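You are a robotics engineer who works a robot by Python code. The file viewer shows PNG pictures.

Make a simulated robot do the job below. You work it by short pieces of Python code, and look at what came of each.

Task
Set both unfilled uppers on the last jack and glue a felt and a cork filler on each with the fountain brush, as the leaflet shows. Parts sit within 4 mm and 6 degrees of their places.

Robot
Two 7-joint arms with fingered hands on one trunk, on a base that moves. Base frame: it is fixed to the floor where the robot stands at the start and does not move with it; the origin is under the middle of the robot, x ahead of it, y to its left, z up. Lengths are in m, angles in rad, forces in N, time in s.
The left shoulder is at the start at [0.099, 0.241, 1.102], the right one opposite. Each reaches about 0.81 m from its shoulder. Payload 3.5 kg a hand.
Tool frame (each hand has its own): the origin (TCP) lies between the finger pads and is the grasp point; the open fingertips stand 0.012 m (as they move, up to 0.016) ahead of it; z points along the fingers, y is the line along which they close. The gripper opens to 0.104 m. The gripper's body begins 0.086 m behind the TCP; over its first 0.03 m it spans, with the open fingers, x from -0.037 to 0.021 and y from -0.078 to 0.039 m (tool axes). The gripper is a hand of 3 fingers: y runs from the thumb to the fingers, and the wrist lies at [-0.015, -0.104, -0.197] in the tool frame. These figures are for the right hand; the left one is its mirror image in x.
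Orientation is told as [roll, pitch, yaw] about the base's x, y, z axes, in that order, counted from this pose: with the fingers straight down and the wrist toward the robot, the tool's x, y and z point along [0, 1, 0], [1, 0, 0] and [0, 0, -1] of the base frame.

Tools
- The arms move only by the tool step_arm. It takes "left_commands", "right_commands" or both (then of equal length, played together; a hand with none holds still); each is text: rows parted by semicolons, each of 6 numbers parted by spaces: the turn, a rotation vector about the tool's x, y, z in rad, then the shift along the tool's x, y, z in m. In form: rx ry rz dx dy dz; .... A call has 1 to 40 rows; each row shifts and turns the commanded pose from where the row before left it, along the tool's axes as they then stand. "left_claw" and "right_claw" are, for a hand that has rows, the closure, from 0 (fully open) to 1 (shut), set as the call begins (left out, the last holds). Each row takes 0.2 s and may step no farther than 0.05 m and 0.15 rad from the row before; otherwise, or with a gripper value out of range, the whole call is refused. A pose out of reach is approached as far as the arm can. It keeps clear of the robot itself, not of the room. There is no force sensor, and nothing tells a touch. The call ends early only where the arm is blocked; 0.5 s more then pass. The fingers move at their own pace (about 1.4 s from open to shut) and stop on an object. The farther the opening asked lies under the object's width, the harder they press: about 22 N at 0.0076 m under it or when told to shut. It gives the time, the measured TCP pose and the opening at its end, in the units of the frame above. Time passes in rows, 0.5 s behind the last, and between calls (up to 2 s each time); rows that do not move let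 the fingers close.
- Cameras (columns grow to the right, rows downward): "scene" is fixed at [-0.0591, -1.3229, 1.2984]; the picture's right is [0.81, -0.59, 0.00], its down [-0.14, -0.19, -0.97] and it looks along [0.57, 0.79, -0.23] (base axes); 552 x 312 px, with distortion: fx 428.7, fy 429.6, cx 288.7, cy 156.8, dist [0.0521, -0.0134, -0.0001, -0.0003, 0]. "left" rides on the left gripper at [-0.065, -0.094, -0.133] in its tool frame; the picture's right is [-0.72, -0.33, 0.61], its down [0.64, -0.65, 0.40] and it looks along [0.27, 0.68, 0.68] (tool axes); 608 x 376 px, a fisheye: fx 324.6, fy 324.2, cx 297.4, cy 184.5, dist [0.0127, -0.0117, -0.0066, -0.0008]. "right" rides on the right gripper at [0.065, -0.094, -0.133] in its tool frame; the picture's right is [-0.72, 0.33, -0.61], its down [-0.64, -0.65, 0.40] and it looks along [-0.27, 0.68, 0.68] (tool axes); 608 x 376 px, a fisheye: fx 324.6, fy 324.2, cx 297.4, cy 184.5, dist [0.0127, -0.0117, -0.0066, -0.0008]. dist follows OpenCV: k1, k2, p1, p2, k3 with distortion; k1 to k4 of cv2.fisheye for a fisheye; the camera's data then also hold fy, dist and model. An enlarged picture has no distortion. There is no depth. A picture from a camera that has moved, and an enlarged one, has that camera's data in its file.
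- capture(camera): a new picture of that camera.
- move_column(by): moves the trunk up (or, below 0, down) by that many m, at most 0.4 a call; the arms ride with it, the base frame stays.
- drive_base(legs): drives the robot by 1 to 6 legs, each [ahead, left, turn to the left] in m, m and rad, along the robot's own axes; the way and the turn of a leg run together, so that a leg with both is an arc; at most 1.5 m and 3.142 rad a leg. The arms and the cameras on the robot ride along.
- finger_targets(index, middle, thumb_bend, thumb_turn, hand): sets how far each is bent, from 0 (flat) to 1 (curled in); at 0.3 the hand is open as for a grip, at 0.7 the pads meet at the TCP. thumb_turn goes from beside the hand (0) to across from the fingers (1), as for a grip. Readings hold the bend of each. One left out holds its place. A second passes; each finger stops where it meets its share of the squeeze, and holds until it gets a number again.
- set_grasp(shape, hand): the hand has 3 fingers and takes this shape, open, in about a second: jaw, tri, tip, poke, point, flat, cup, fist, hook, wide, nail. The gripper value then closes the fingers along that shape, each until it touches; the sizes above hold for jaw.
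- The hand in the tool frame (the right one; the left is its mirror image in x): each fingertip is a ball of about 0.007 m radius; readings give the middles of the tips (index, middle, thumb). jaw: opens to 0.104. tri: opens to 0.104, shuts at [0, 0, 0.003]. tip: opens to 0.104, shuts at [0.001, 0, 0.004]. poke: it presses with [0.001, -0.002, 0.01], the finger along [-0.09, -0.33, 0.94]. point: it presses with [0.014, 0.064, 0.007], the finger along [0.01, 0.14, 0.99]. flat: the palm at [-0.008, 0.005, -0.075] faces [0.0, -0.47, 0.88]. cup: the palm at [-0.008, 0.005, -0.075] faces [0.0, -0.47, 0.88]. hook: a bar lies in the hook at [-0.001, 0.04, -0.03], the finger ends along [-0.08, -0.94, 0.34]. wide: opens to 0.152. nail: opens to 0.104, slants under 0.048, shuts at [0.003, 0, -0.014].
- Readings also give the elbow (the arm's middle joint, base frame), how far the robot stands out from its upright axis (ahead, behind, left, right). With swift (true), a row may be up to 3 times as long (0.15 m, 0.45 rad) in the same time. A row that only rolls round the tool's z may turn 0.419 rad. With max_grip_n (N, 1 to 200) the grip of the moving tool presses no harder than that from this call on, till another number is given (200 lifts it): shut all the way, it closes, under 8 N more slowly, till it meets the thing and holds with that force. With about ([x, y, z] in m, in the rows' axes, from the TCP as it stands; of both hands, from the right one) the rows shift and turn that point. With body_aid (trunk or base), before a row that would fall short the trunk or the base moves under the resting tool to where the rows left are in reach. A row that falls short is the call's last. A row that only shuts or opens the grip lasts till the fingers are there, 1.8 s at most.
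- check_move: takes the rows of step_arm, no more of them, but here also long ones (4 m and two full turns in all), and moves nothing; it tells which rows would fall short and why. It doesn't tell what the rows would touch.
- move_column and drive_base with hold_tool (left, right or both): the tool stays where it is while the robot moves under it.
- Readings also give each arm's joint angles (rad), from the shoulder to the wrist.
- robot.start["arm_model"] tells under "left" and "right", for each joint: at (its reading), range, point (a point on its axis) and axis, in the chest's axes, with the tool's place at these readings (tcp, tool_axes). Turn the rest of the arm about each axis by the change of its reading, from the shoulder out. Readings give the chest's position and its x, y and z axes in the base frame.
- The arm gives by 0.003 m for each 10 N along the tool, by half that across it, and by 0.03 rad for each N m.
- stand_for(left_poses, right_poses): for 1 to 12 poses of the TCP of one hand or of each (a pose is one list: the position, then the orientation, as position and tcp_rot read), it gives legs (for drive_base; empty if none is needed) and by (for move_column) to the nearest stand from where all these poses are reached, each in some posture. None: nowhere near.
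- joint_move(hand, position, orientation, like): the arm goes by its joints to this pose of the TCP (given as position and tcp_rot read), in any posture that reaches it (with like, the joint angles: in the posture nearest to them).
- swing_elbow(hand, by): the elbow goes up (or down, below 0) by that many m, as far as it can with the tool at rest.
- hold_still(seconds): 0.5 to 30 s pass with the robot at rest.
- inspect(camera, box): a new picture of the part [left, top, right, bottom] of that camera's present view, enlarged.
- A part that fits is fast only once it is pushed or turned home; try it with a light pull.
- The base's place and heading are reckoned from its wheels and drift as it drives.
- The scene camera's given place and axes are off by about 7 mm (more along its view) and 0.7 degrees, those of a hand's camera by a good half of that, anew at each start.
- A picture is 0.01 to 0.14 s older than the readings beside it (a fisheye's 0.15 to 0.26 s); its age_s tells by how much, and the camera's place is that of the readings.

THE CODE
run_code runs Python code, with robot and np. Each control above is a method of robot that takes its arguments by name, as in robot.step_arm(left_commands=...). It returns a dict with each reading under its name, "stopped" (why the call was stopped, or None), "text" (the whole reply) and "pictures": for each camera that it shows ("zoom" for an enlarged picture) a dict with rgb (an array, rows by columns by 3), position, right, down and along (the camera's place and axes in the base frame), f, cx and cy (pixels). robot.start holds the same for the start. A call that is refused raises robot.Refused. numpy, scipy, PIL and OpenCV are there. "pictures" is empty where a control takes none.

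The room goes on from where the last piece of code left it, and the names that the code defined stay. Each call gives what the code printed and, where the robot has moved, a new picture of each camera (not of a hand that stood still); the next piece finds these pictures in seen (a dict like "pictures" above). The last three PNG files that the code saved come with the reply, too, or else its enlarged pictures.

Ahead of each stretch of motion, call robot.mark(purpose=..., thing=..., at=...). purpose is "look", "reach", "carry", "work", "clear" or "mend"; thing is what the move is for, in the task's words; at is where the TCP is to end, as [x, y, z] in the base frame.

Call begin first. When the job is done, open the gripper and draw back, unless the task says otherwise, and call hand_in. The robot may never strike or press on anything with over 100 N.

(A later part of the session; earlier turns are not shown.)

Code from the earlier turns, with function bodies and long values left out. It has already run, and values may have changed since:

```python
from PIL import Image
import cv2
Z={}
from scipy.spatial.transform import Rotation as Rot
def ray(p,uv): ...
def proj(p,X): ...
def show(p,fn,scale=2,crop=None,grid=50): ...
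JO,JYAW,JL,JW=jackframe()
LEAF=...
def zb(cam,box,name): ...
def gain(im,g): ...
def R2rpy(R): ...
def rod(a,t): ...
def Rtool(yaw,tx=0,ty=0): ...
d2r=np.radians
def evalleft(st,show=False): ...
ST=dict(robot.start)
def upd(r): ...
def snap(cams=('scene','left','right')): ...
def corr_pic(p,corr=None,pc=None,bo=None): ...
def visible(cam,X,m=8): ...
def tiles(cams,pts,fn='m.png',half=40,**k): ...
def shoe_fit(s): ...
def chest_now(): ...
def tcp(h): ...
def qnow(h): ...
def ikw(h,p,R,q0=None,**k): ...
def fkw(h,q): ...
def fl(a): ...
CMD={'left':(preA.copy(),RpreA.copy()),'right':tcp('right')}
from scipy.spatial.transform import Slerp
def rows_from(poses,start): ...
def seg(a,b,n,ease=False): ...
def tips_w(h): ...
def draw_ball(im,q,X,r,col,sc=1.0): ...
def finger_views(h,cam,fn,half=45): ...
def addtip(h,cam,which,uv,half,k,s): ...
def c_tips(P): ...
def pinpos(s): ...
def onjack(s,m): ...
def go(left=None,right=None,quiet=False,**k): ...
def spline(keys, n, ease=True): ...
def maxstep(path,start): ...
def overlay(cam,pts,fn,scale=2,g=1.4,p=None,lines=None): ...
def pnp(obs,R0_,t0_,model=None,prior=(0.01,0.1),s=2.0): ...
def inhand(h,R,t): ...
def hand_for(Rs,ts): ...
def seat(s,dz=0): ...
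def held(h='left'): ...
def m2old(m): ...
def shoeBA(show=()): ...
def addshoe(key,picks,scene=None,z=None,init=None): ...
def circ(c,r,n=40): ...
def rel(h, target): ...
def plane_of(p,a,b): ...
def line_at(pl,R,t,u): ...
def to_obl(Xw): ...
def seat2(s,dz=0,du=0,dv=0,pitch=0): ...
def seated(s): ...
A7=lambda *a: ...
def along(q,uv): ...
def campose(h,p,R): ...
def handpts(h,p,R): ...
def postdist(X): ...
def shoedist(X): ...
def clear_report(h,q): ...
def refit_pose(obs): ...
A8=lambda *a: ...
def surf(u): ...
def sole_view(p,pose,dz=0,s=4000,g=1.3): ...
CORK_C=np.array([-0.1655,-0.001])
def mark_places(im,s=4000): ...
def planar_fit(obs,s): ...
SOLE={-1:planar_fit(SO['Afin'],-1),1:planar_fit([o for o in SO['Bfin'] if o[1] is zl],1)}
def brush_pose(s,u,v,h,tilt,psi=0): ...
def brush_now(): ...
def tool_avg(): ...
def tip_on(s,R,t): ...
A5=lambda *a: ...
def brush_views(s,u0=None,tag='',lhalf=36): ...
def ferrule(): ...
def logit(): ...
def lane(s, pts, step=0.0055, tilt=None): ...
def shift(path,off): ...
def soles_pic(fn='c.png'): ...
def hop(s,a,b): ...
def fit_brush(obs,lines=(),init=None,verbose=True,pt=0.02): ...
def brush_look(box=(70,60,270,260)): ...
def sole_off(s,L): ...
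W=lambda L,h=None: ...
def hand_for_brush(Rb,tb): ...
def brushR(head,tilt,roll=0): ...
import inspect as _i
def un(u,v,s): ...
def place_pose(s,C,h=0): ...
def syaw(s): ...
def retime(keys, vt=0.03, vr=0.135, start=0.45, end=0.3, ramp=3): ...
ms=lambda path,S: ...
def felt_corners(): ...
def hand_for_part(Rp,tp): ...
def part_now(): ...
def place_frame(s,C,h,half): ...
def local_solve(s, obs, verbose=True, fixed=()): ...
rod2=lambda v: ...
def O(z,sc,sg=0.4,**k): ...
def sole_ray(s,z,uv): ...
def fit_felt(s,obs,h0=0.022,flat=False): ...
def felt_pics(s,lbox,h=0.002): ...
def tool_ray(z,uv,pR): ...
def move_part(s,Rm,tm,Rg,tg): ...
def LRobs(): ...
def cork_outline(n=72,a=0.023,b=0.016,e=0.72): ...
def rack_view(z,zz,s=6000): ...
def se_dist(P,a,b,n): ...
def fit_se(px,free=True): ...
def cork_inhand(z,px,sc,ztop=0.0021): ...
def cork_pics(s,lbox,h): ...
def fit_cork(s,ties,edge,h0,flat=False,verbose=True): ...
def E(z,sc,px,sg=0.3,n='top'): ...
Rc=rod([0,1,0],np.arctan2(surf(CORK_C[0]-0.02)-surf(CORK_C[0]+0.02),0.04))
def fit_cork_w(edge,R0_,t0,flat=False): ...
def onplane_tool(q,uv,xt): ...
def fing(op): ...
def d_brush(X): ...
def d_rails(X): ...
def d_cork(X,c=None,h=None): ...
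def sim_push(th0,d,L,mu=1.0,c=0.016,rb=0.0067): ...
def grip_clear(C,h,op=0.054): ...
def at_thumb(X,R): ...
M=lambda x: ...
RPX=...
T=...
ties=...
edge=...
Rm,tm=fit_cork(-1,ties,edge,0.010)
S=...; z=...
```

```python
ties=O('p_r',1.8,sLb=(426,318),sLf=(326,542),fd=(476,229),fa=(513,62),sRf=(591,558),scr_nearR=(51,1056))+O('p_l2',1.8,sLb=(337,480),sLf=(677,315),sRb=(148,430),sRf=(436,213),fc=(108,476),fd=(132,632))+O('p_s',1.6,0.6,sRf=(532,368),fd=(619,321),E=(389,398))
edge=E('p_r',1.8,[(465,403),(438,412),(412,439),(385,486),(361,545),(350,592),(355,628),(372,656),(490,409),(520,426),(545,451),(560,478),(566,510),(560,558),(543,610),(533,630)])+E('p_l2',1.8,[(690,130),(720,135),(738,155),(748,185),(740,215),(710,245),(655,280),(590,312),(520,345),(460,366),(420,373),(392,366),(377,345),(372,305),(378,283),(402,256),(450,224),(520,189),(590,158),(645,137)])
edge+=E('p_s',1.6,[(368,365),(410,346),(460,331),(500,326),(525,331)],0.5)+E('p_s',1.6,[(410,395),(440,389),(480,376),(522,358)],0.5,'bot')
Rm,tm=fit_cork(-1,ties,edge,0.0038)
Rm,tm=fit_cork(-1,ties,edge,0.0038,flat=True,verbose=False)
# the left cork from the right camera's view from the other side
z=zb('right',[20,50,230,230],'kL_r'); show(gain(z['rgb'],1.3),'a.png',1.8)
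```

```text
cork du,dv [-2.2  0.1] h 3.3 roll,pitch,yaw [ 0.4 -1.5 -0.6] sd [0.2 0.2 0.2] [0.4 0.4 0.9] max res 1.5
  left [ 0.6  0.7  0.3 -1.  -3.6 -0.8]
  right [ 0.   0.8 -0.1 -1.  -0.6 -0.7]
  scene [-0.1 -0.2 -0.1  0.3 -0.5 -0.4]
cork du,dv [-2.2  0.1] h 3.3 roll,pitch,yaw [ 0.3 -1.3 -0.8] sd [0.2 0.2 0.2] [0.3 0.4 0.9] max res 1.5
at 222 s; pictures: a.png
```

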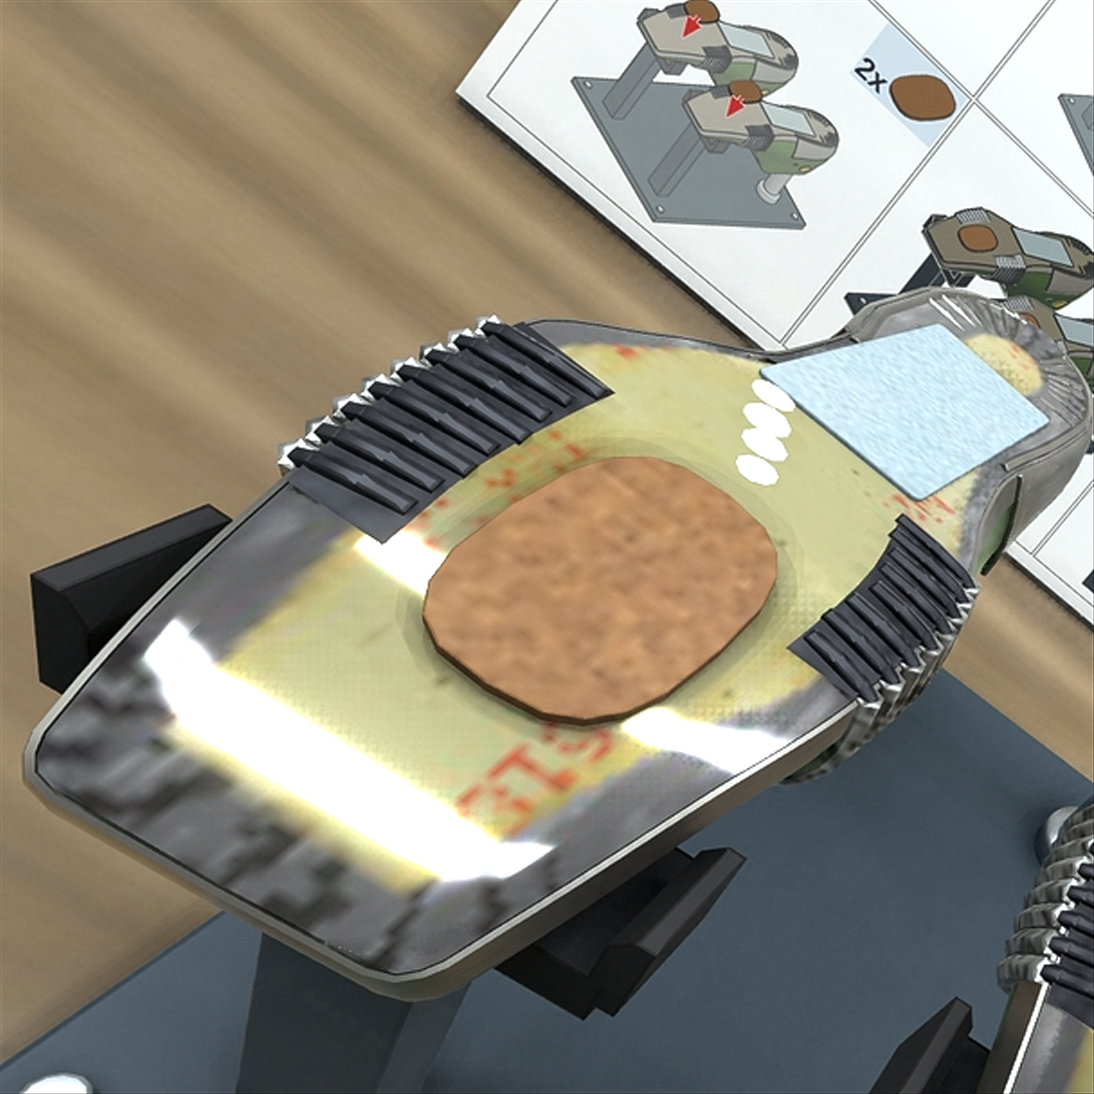

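```python
def rectleaf2(k,p,S_=9,u0=-0.01,v0=0.105,w=0.095,h=0.11):
    f=lambda u,v:[(v0-v)*1000*S_,(u0-u)*1000*S_]
    dst=np.array([f(JL/2,JW/2),f(JL/2,-JW/2),f(-JL/2,JW/2),f(-JL/2,-JW/2)],np.float32)
    H=cv2.getPerspectiveTransform(np.array(LEAF[k],np.float32),dst)
    return cv2.warpPerspective(p['rgb'],H,(int(w*1000*S_),int(h*1000*S_)),flags=cv2.INTER_CUBIC)
A_=gain(rectleaf2('r',Z['r_above'],u0=-0.01,v0=-0.012,h=0.125),1.6); B_=gain(rectleaf2('l',Z['l_above'],u0=-0.01,v0=-0.012,h=0.125),1.6)
Image.fromarray(A_).save('a.png'); Image.fromarray(B_).save('b.png')
# the real right sole, rectified from the right camera at the same scale (sole level)
def sole_rect(z,s,dz,S_=9):
    us=np.arange(-0.092,-0.217,-1e-3/S_); vs=np.arange(0.045,-0.05,-1e-3/S_); gu,gv=np.meshgrid(us,vs,indexing='ij')
    X=np.stack([gu,gv,surf(gu)+dz],-1).reshape(-1,3)@SOLE[s][0].T+SOLE[s][1]
    uv=proj(corr_pic(z),X).reshape(len(us),len(vs),2).astype(np.float32); return gain(cv2.remap(z['rgb'],uv[...,0],uv[...,1],cv2.INTER_CUBIC),1.2)
zb('left',[335,0,425,80],'p_l2')
Image.fromarray(sole_rect(Z['p_l2'],-1,0.0005)).save('c.png')
```

```text
at 222 s; pictures: a.png, b.png, c.png
```

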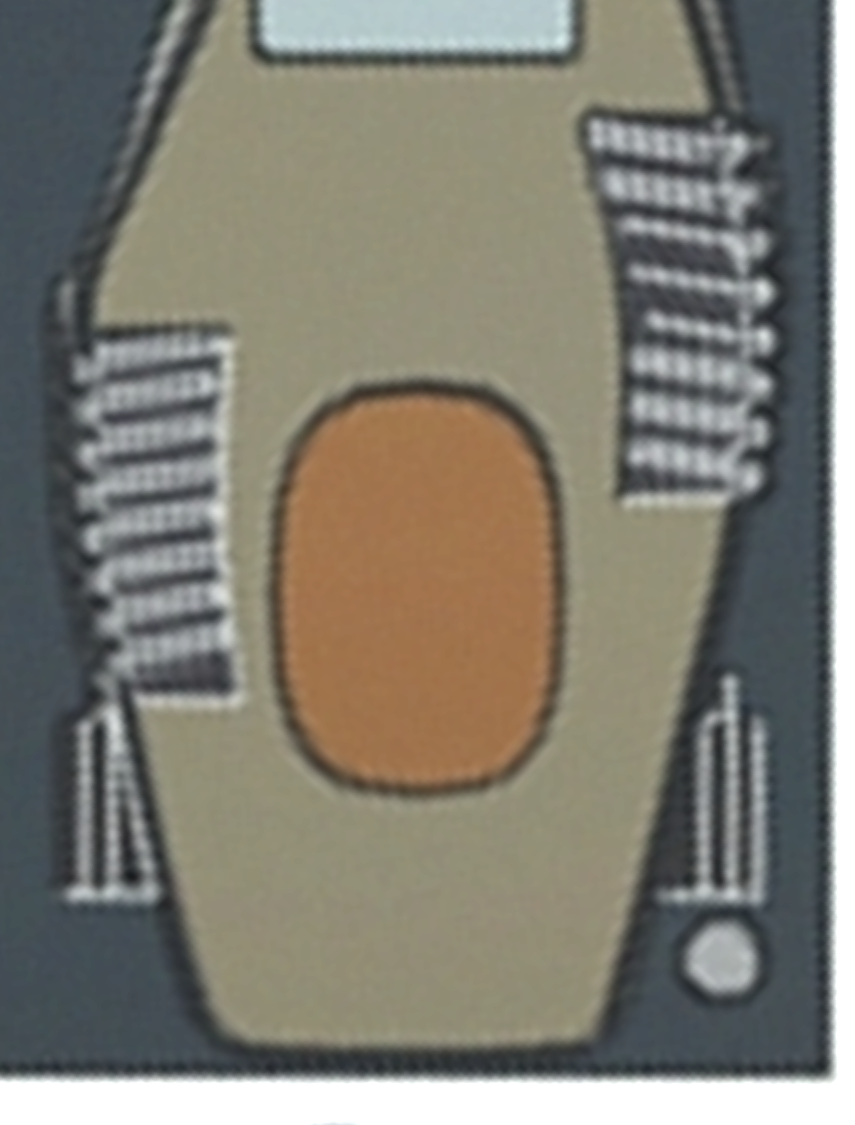

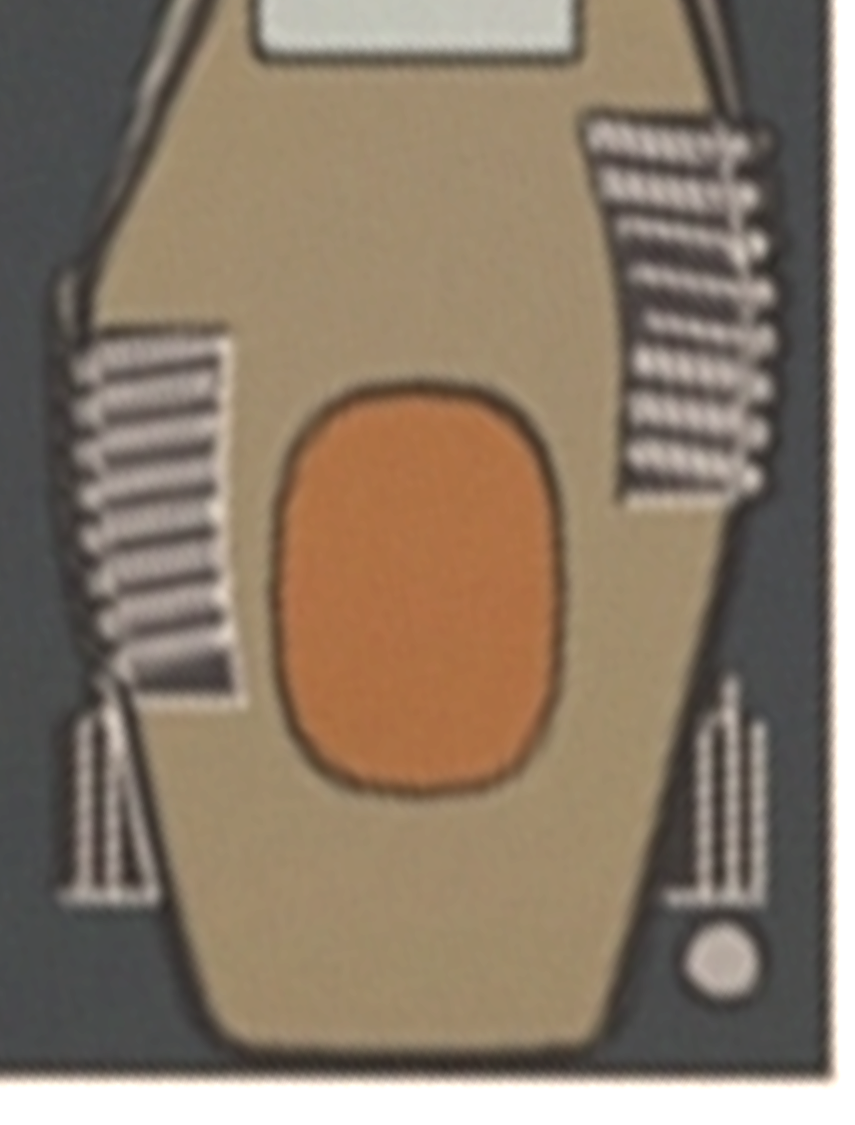

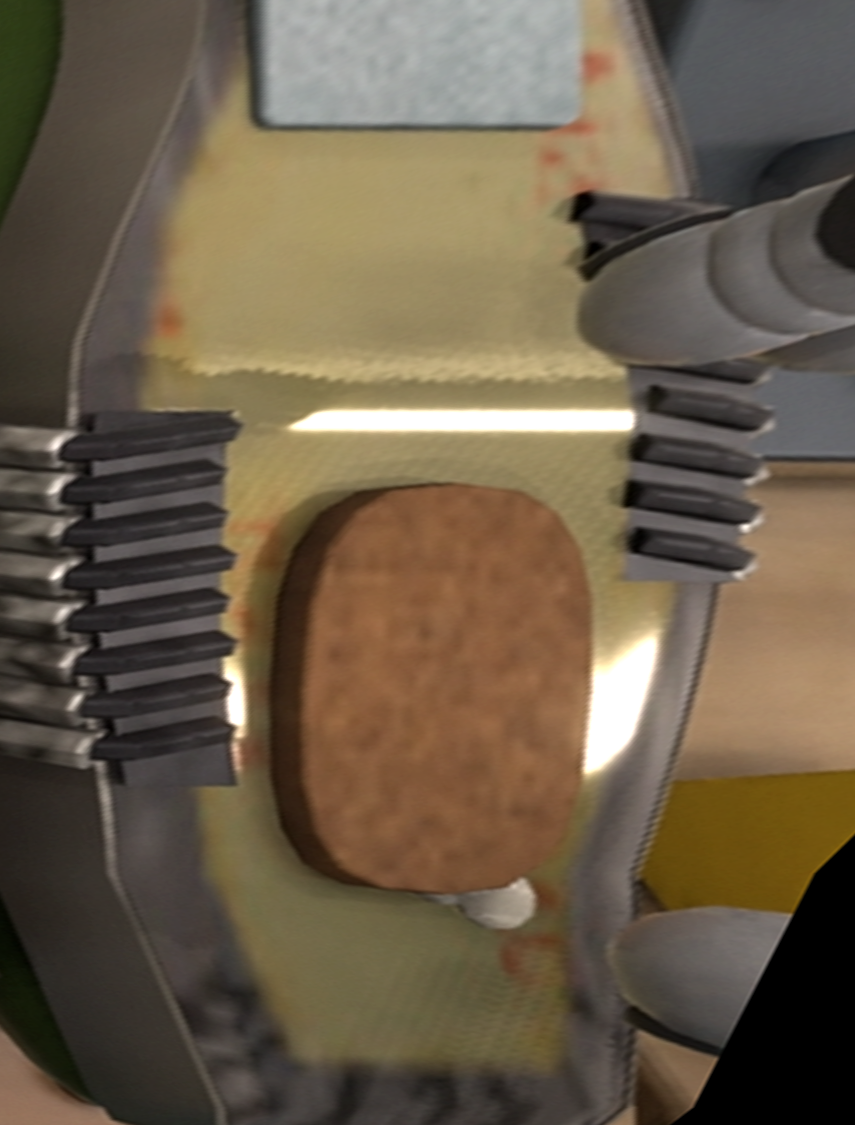

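```python
SR=S; R_=SOLE[-1][0]; Rcw=R_@Rc@rod([0,1,0],d2r(-1.4)); ea,el,en=Rcw.T
TBn=np.array([-0.0003,-0.0358,0.0035])
RN=rod(el,d2r(-4))@SR[1]
thS=SR[0]+SR[1]@TBn
thN=thS+ea*0.0012-el*0.0026-en*0.0011
N0=(thN-RN@TBn,RN); print(N0[0]-SR[0],np.degrees(R2rpy(RN)),(N0[0]+RN@[0,0.034,0.004])-(SR[0]+SR[1]@[0,0.034,0.004]))
path=seg(CMD['right'],N0,3,'out')+[N0,N0]
chk=robot.check_move(right_commands=rows_from(path,CMD['right']))['text']; print(chk)
assert chk.startswith('every row')
robot.mark(purpose='mend',thing='cork filler',at=[round(float(x),4) for x in N0[0]+ea*0.0045])
go(right=path)
snap()
print(ST['right_fingertips'])
z=zb('left',[365,0,425,50],'n_l'); show(gain(z['rgb'],1.2),'b.png',1.8)
z=zb('scene',[268,140,300,165],'n_s'); show(gain(z['rgb'],1.4),'c.png',1.8)
```

```text
[ 0.0003 -0.0027  0.0015] [  0.8285 -13.6508  -9.8832] [ 0.0001 -0.0026  0.0039]
every row is in reach
right fingertips at the last pose, as now bent (base frame): [[0.606, -0.413, 1.052], [0.603, -0.43, 1.051], [0.538, -0.408, 1.036]]
right t 223.5 at [ 0.5699 -0.4138  1.0472] err mm [-1.  -0.4 -0.5] rot deg [-0.02  0.02  0.08] open 0.0555 q [2.175, 0.529, -1.494, 2.347, 1.14, -1.756, 1.798] elbow [0.4275, -0.6842, 1.2143]
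[[0.0059, 0.0352, 0.0042], [-0.0113, 0.0351, 0.0037], [-0.001, -0.035, 0.0033]]
at 223 s; pictures: scene, right, b.png, c.png
```

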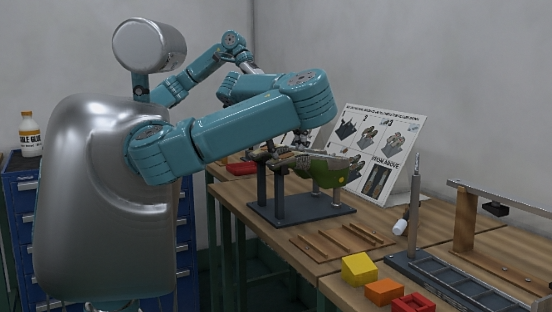

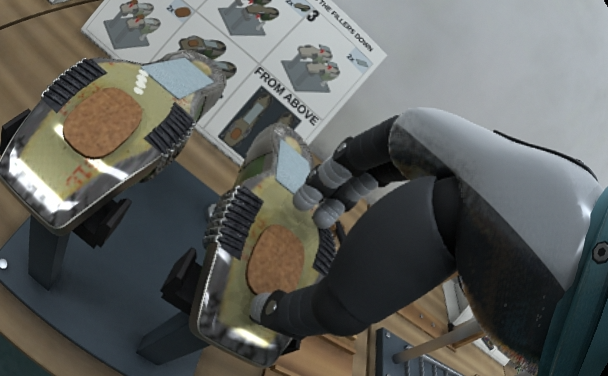

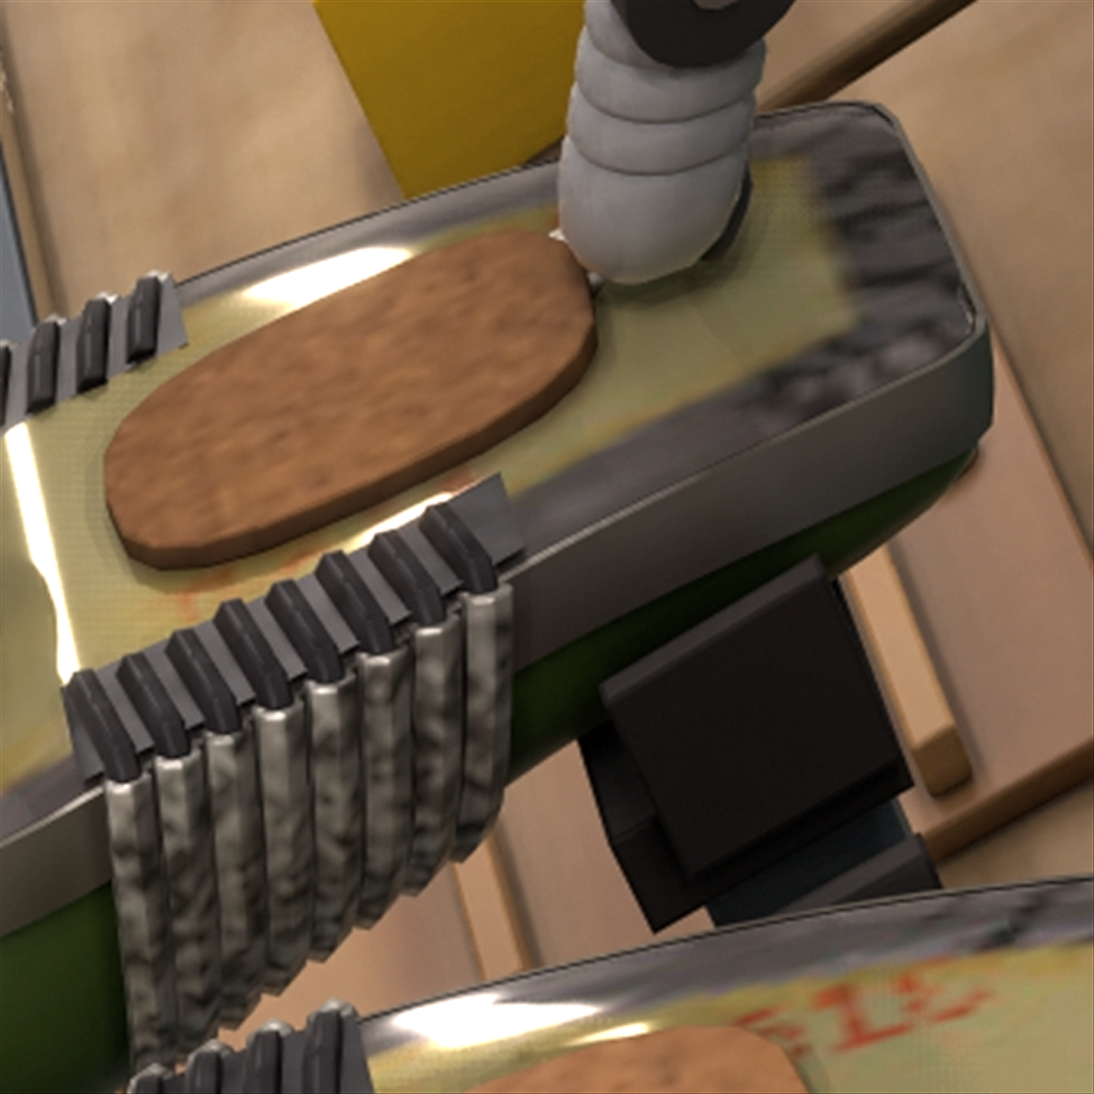

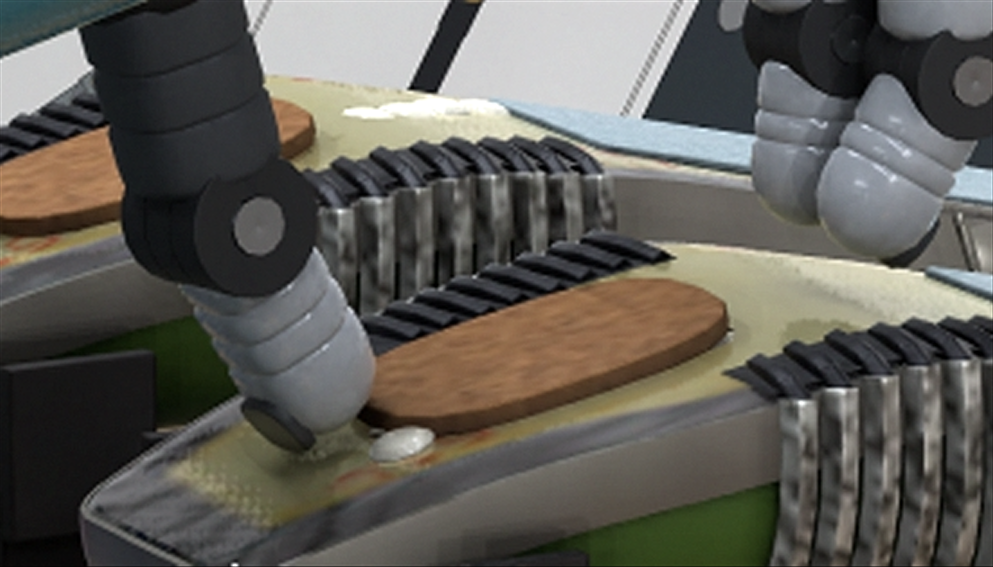

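```python
src=_i.getsource(fit_cork).replace("    return R,t","    fit_cork.C=dict(zip(cams,x[6:].reshape(-1,6)))\n    return R,t"); exec(src)
ties=O('n_l',1.8,sLb=(61,686),sLf=(501,473),sRf=(188,343))+O('n_s',1.8,0.5,sRf=(723,372),sLb=(677,257),fd=(922,270),E=(402,445))
edge=E('n_l',1.8,[(500,230),(540,233),(570,250),(590,290),(592,325),(560,360),(480,413),(380,464),(280,508),(200,538),(160,546),(127,538),(108,505),(106,455),(125,415),(170,378),(250,331),(350,282),(430,249)])
edge+=E('n_s',1.8,[(400,346),(480,315),(570,288),(630,278),(690,285),(724,305)],0.3)+E('n_s',1.8,[(470,432),(560,410),(650,375),(715,345)],0.3,'bot')
Rm,tm=fit_cork(-1,ties,edge,0.0033,flat=True)
def sray(z,uv,s=-1):
    R_,t_=SOLE[s]; q=corr_pic(z); k=fit_cork.C[z['cam']]; return R_.T@(q['position']-t_)+k[:3],rod2(k[3:])@(R_.T@ray(q,uv)[0])
A_=np.zeros((3,3)); b_=np.zeros(3); L_=[sray(Z['n_l'],un(644,197,1.8)),sray(Z['n_s'],un(308,372,1.8))]
for o,d in L_: M_=np.eye(3)-np.outer(d,d); A_+=M_; b_+=M_@o
Xb=np.linalg.solve(A_,b_); print('ball in cork frame',(Rm.T@(Xb-tm)*1000).round(1),'h over surf',(Xb[2]-surf(Xb[0]))*1000,[round(np.linalg.norm(np.cross(Xb-o,d))*1000,1) for o,d in L_])
print('radius',86/1.8/Z['n_l']['f']*np.linalg.norm(Xb-L_[0][0]),66/1.8/Z['n_s']['f']*np.linalg.norm(Xb-L_[1][0]))
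```

```text
cork du,dv [-2.2  0.2] h 3.4 roll,pitch,yaw [ 0.8 -1.3  1.1] sd [0.2 0.4 0.2] [0.3 0.3 1.3] max res 1.8
  left [ 0.6  1.4 -0.  -2.4 -0.2  0.4]
  scene [-0.1 -0.5 -0.4  1.6  0.8 -0.7]
ball in cork frame [-28.6   2.1   5.3] h over surf 10.51510494058791 [np.float64(0.2), np.float64(0.2)]
radius 0.009898349046133204 0.007691750669811947
at 223 s; pictures: none, as the robot has not moved
```

```python
N1=(N0[0]+ea*0.0031-en*0.0003,RN)
go(right=seg(N0,N1,2)+[N1])
UP=(SR[0]-SR[1][:,2]*0.012,SR[1])
go(right=[(N1[0]-ea*0.001+en*0.003,RN)]+seg((N1[0]-ea*0.001+en*0.003,RN),UP,2)+[UP])
snap()
cork_pics(-1,[335,0,425,80],0.0033)
z=zb('scene',[250,120,320,170],'p_s'); show(gain(z['rgb'],1.4),'c.png',1.6)
```

```text
right t 224.1 at [ 0.5729 -0.4135  1.0471] err mm [-1.1  0.3 -0.9] rot deg [-0.    0.13  0.08] open 0.0565 q [2.175, 0.531, -1.494, 2.339, 1.14, -1.751, 1.787] elbow [0.4293, -0.6838, 1.2144]
right t 225.1 at [ 0.5674 -0.4102  1.0582] err mm [-1.2  0.3  0.2] rot deg [ 0.22 -0.01  0.2 ] open 0.0565 q [2.189, 0.524, -1.447, 2.281, 1.241, -1.751, 1.742] elbow [0.4281, -0.6841, 1.2184]
at 225 s; pictures: scene, right, a.png, b.png, c.png
```

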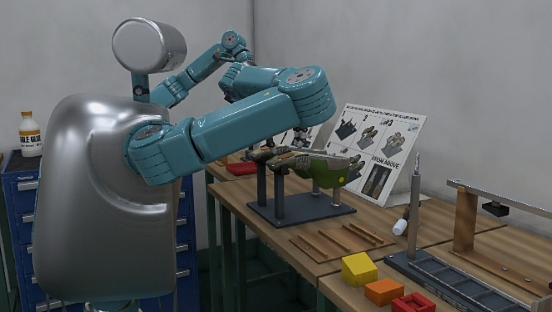

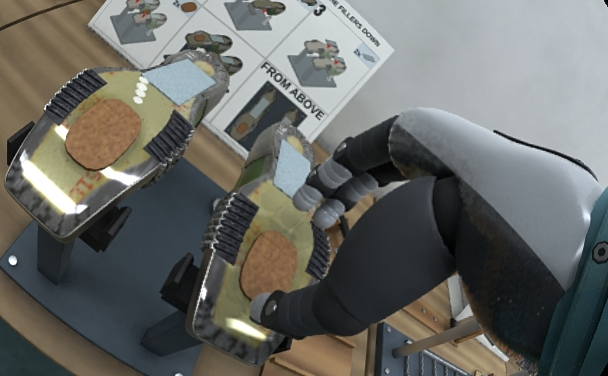

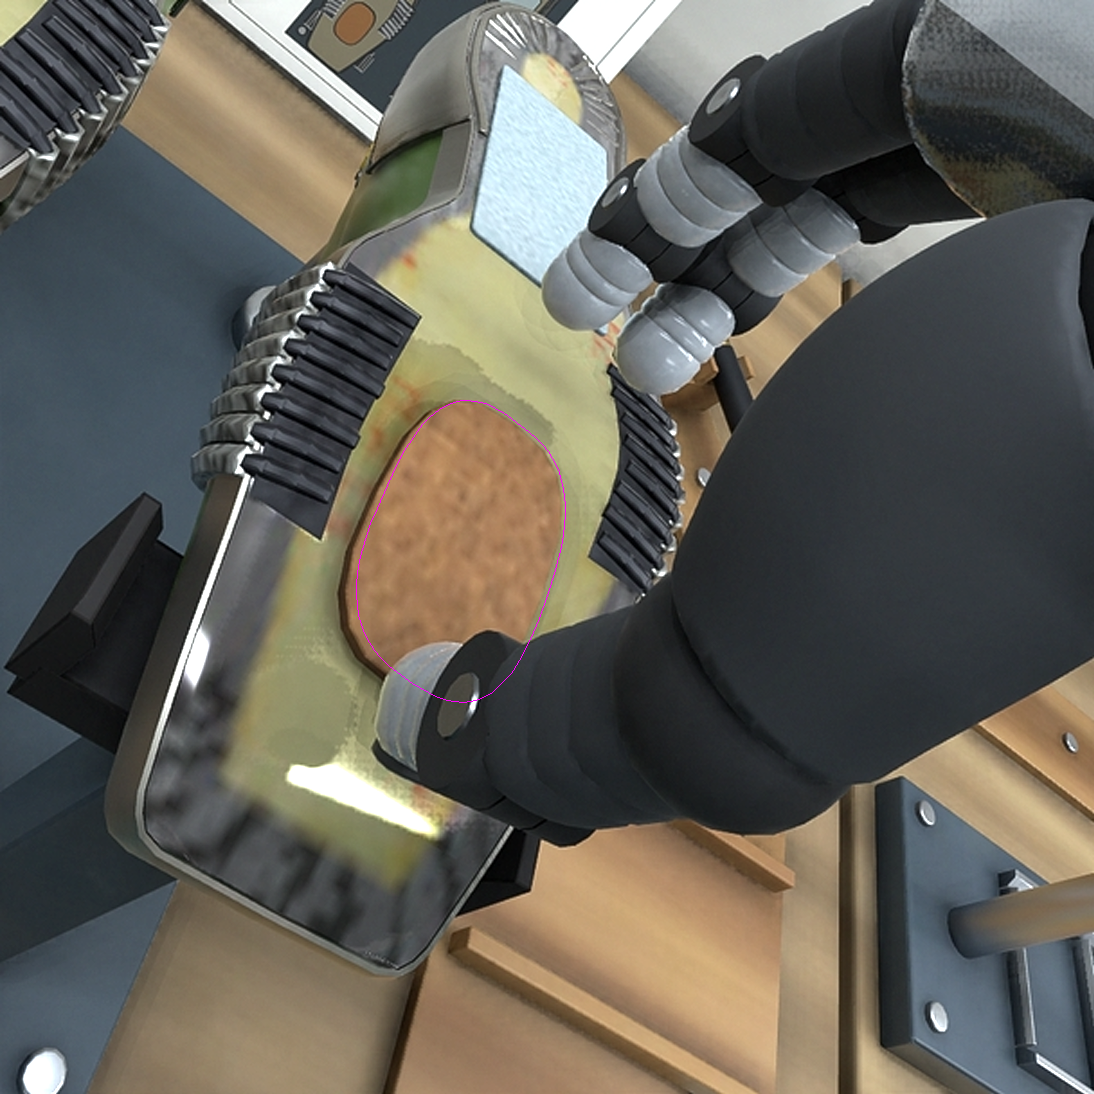

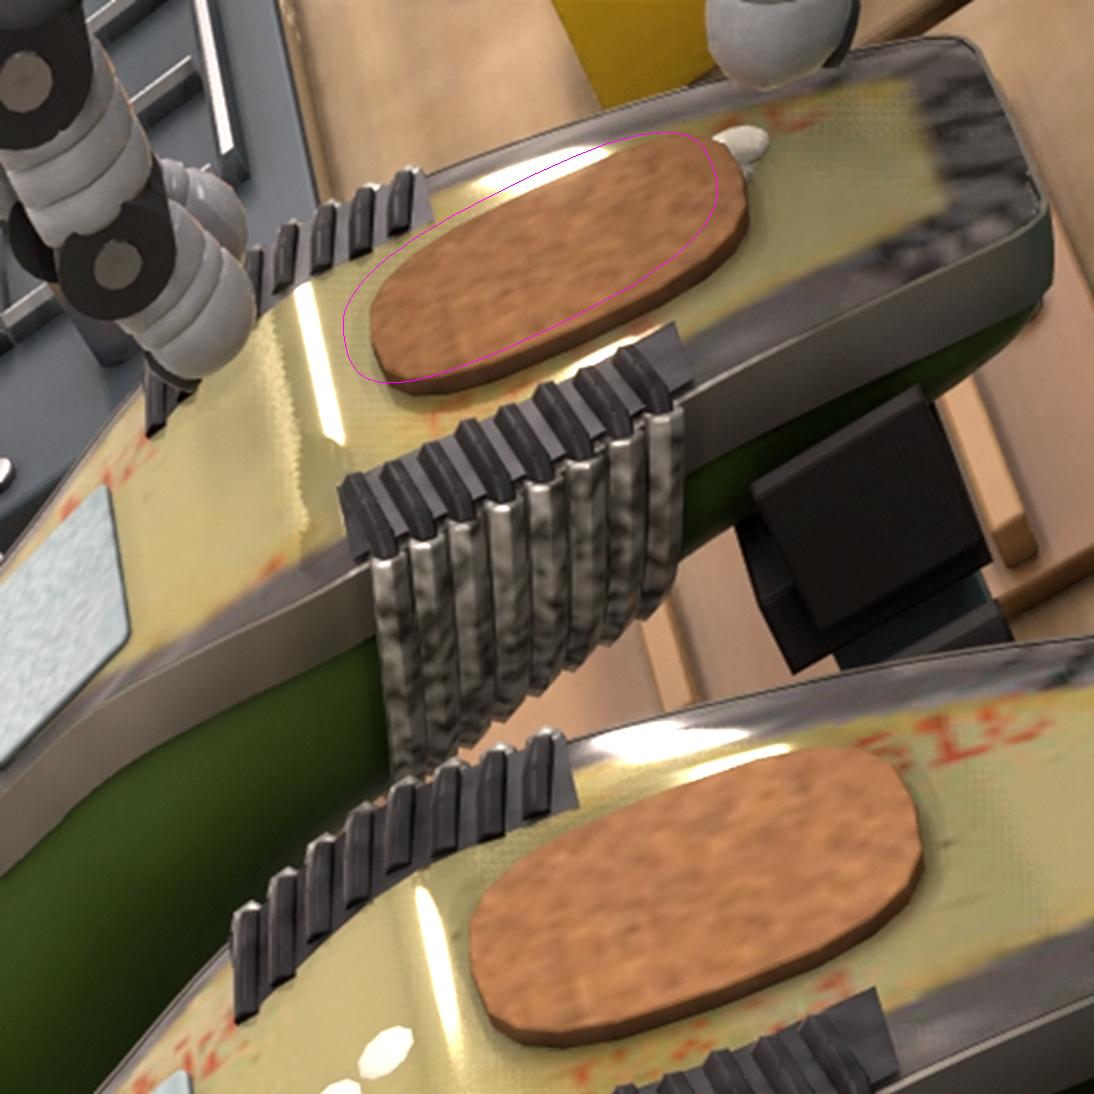

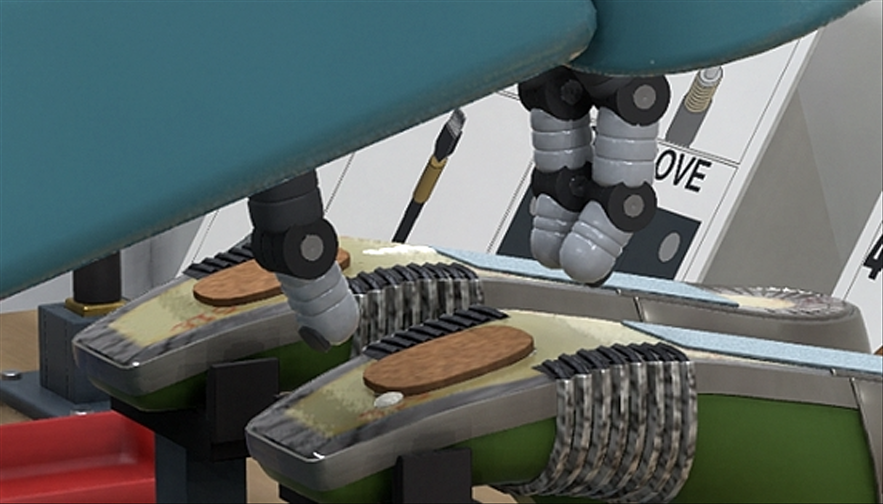

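```python
n_=SR[1][:,2]; y_=SR[1][:,1]; x_=SR[1][:,0]
PP_=lambda a,d:(SR[0]+y_*a*1e-3+n_*d*1e-3-x_*0.001,SR[1])
path=[PP_(*v) for v in [(-1,-12),(-2.2,-11.5),(-3.2,-9.5),(-3.6,-6),(-3.6,-2.8),(-3.2,-0.8),(-2.1,0.2),(-1.2,1.2),(-1.2,3.3),(-1.2,5.3)]]; PR=path[-1]; path+=[PR]*6
robot.mark(purpose='work',thing='cork filler',at=[round(float(x),4) for x in PR[0]])
go(right=path,right_claw=1.0,max_grip_n=20)
snap()
print(ST['right_fingertips'],SR[1].T@(tcp('right')[0]-PR[0])*1000)
cork_pics(-1,[335,0,425,80],0.0033)
z=zb('scene',[250,120,320,170],'p_s'); show(gain(z['rgb'],1.4),'c.png',1.6)
```

```text
right t 228.4 at [ 0.5676 -0.4106  1.0462] err mm [-2.5  1.   5.5] rot deg [ 0.39 -0.68 -0.09] open 0.0 q [2.157, 0.531, -1.466, 2.307, 1.192, -1.742, 1.765] elbow [0.434, -0.6859, 1.2106]
[[0.0058, 0.0016, 0.0032], [-0.0099, 0.0007, 0.0022], [-0.0015, -0.0036, 0.0028]] [ 0.6067 -1.7196 -5.8371]
at 228 s; pictures: scene, right, a.png, b.png, c.png
```

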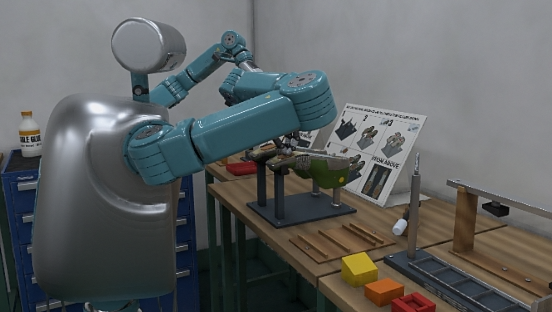

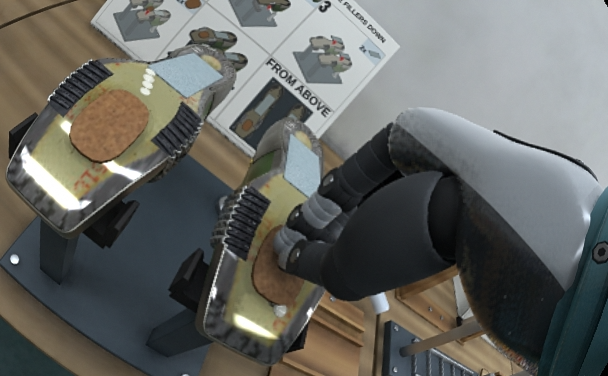

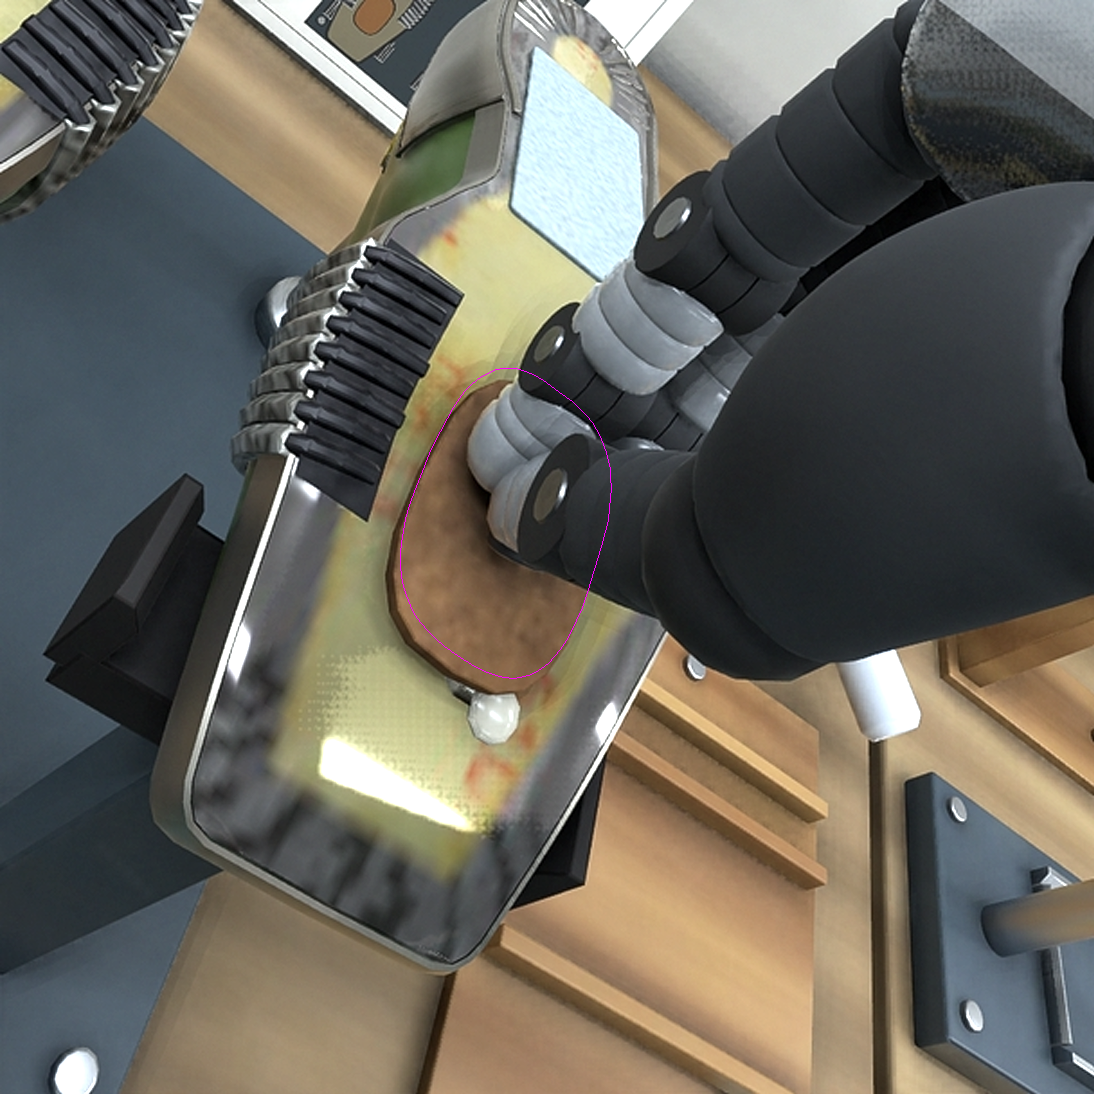

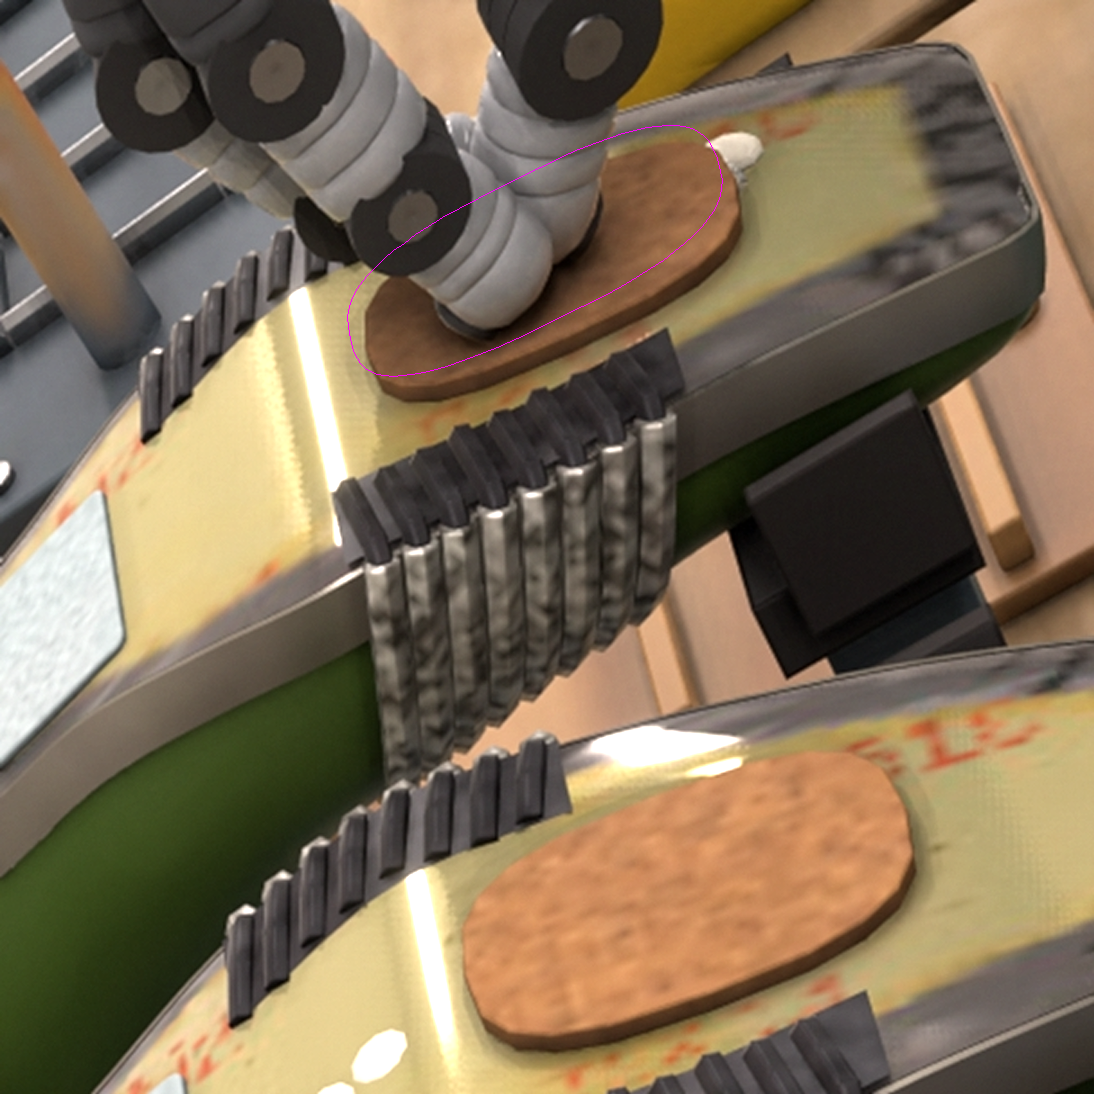

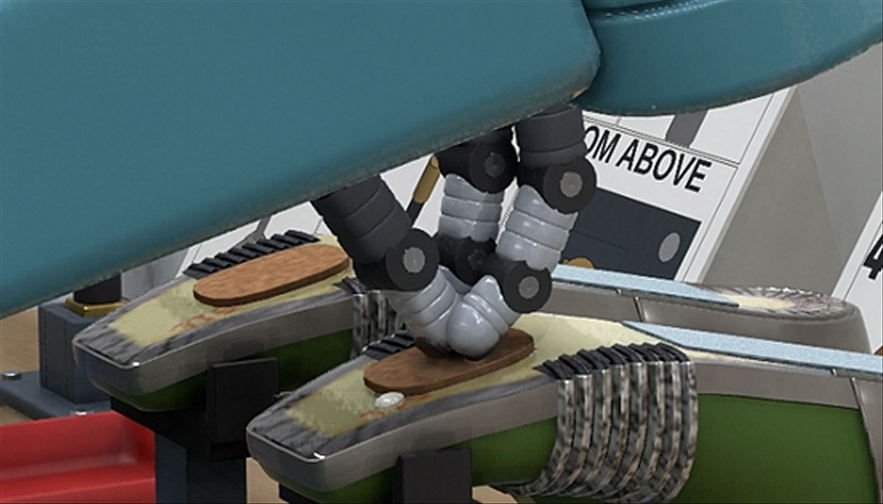

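```python
z=zb('right',[245,275,305,335],'bd_r'); show(gain(z['rgb'],1.5),'a.png',1.4)
z=zb('left',[378,0,412,30],'bd_l'); show(gain(z['rgb'],1.2),'b.png',1.2)
```

```text
at 228 s; pictures: a.png, b.png
```

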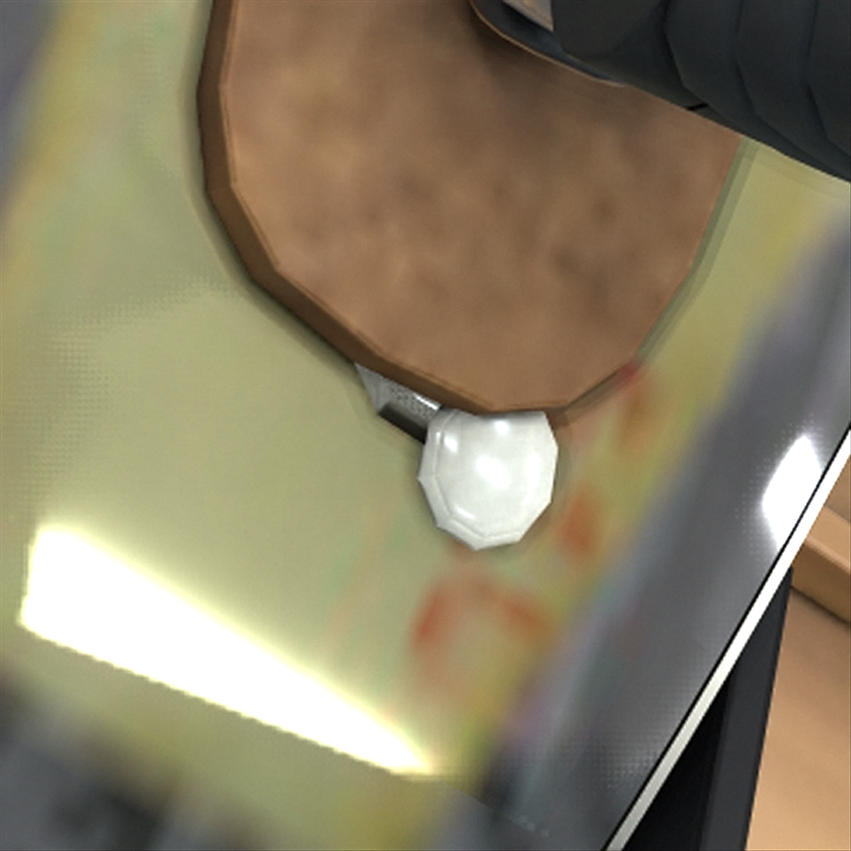

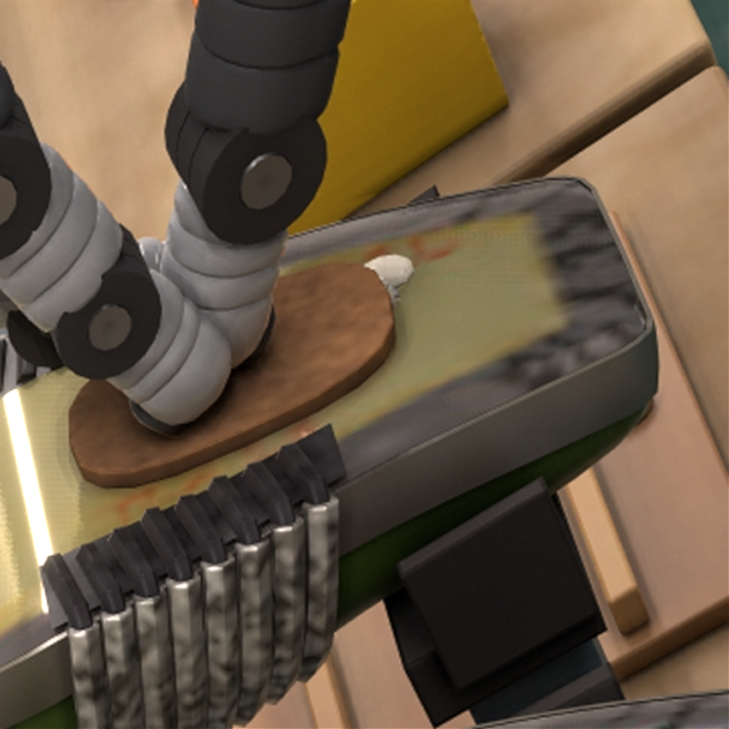

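```python
S=CMD['right']; END=(np.array([0.56,-0.52,1.14]),Rtool(d2r(10),d2r(-4)))
keys=[S,(S[0]-S[1][:,2]*0.028,S[1]),(np.array([0.562,-0.45,1.11]),Slerp([0,1],Rot.from_matrix([S[1],END[1]]))(0.4).as_matrix()),END]
path=retime(keys,vt=0.028,start=0.35,end=0.25,ramp=2)+[END,END]
chk=robot.check_move(right_commands=rows_from(path,S))['text']; print(len(path),chk)
q=qnow('right')
for p,R in path[::2]:
    q,err,mg,PP=ikw('right',p,R,q); print(round(mg,2),clear_report('right',q))
assert chk.startswith('every row')
upd(robot.hold_still(seconds=1.0))
robot.mark(purpose='clear',thing='cork filler',at=[round(float(x),4) for x in END[0]])
go(right=path[:2],quiet=True)
go(right=path[2:],right_claw=0.1,max_grip_n=200)
snap()
soles_pic('c.png')
z=zb('scene',[230,125,470,290],'fin_s'); show(gain(z['rgb'],1.4),'a.png',2.2)
```

```text
10 every row is in reach
right fingertips at the last pose, as now bent (base frame): [[0.56, -0.514, 1.137], [0.561, -0.53, 1.136], [0.556, -0.522, 1.137]]
0.22 tcp [ 0.568 -0.411  1.05 ] elbow [ 0.41 -0.68  1.25] post 0.228 shoes 0.001
0.26 tcp [ 0.563 -0.425  1.092] elbow [ 0.39 -0.7   1.26] post 0.243 shoes 0.035
0.32 tcp [ 0.561 -0.471  1.123] elbow [ 0.36 -0.75  1.23] post 0.249 shoes 0.073
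0.39 tcp [ 0.56  -0.513  1.139] elbow [ 0.33 -0.77  1.21] post 0.247 shoes 0.100
0.41 tcp [ 0.56 -0.52  1.14] elbow [ 0.33 -0.78  1.2 ] post 0.242 shoes 0.103
right t 232.0 at [ 0.559  -0.5197  1.1405] err mm [-1.   0.3  0.5] rot deg [ 0.23 -0.32 -0.02] open 0.0914 q [2.19, 0.953, -1.194, 2.117, 1.583, -1.59, 0.901] elbow [0.3374, -0.7751, 1.1981]
at 232 s; pictures: scene, right, c.png, a.png
```

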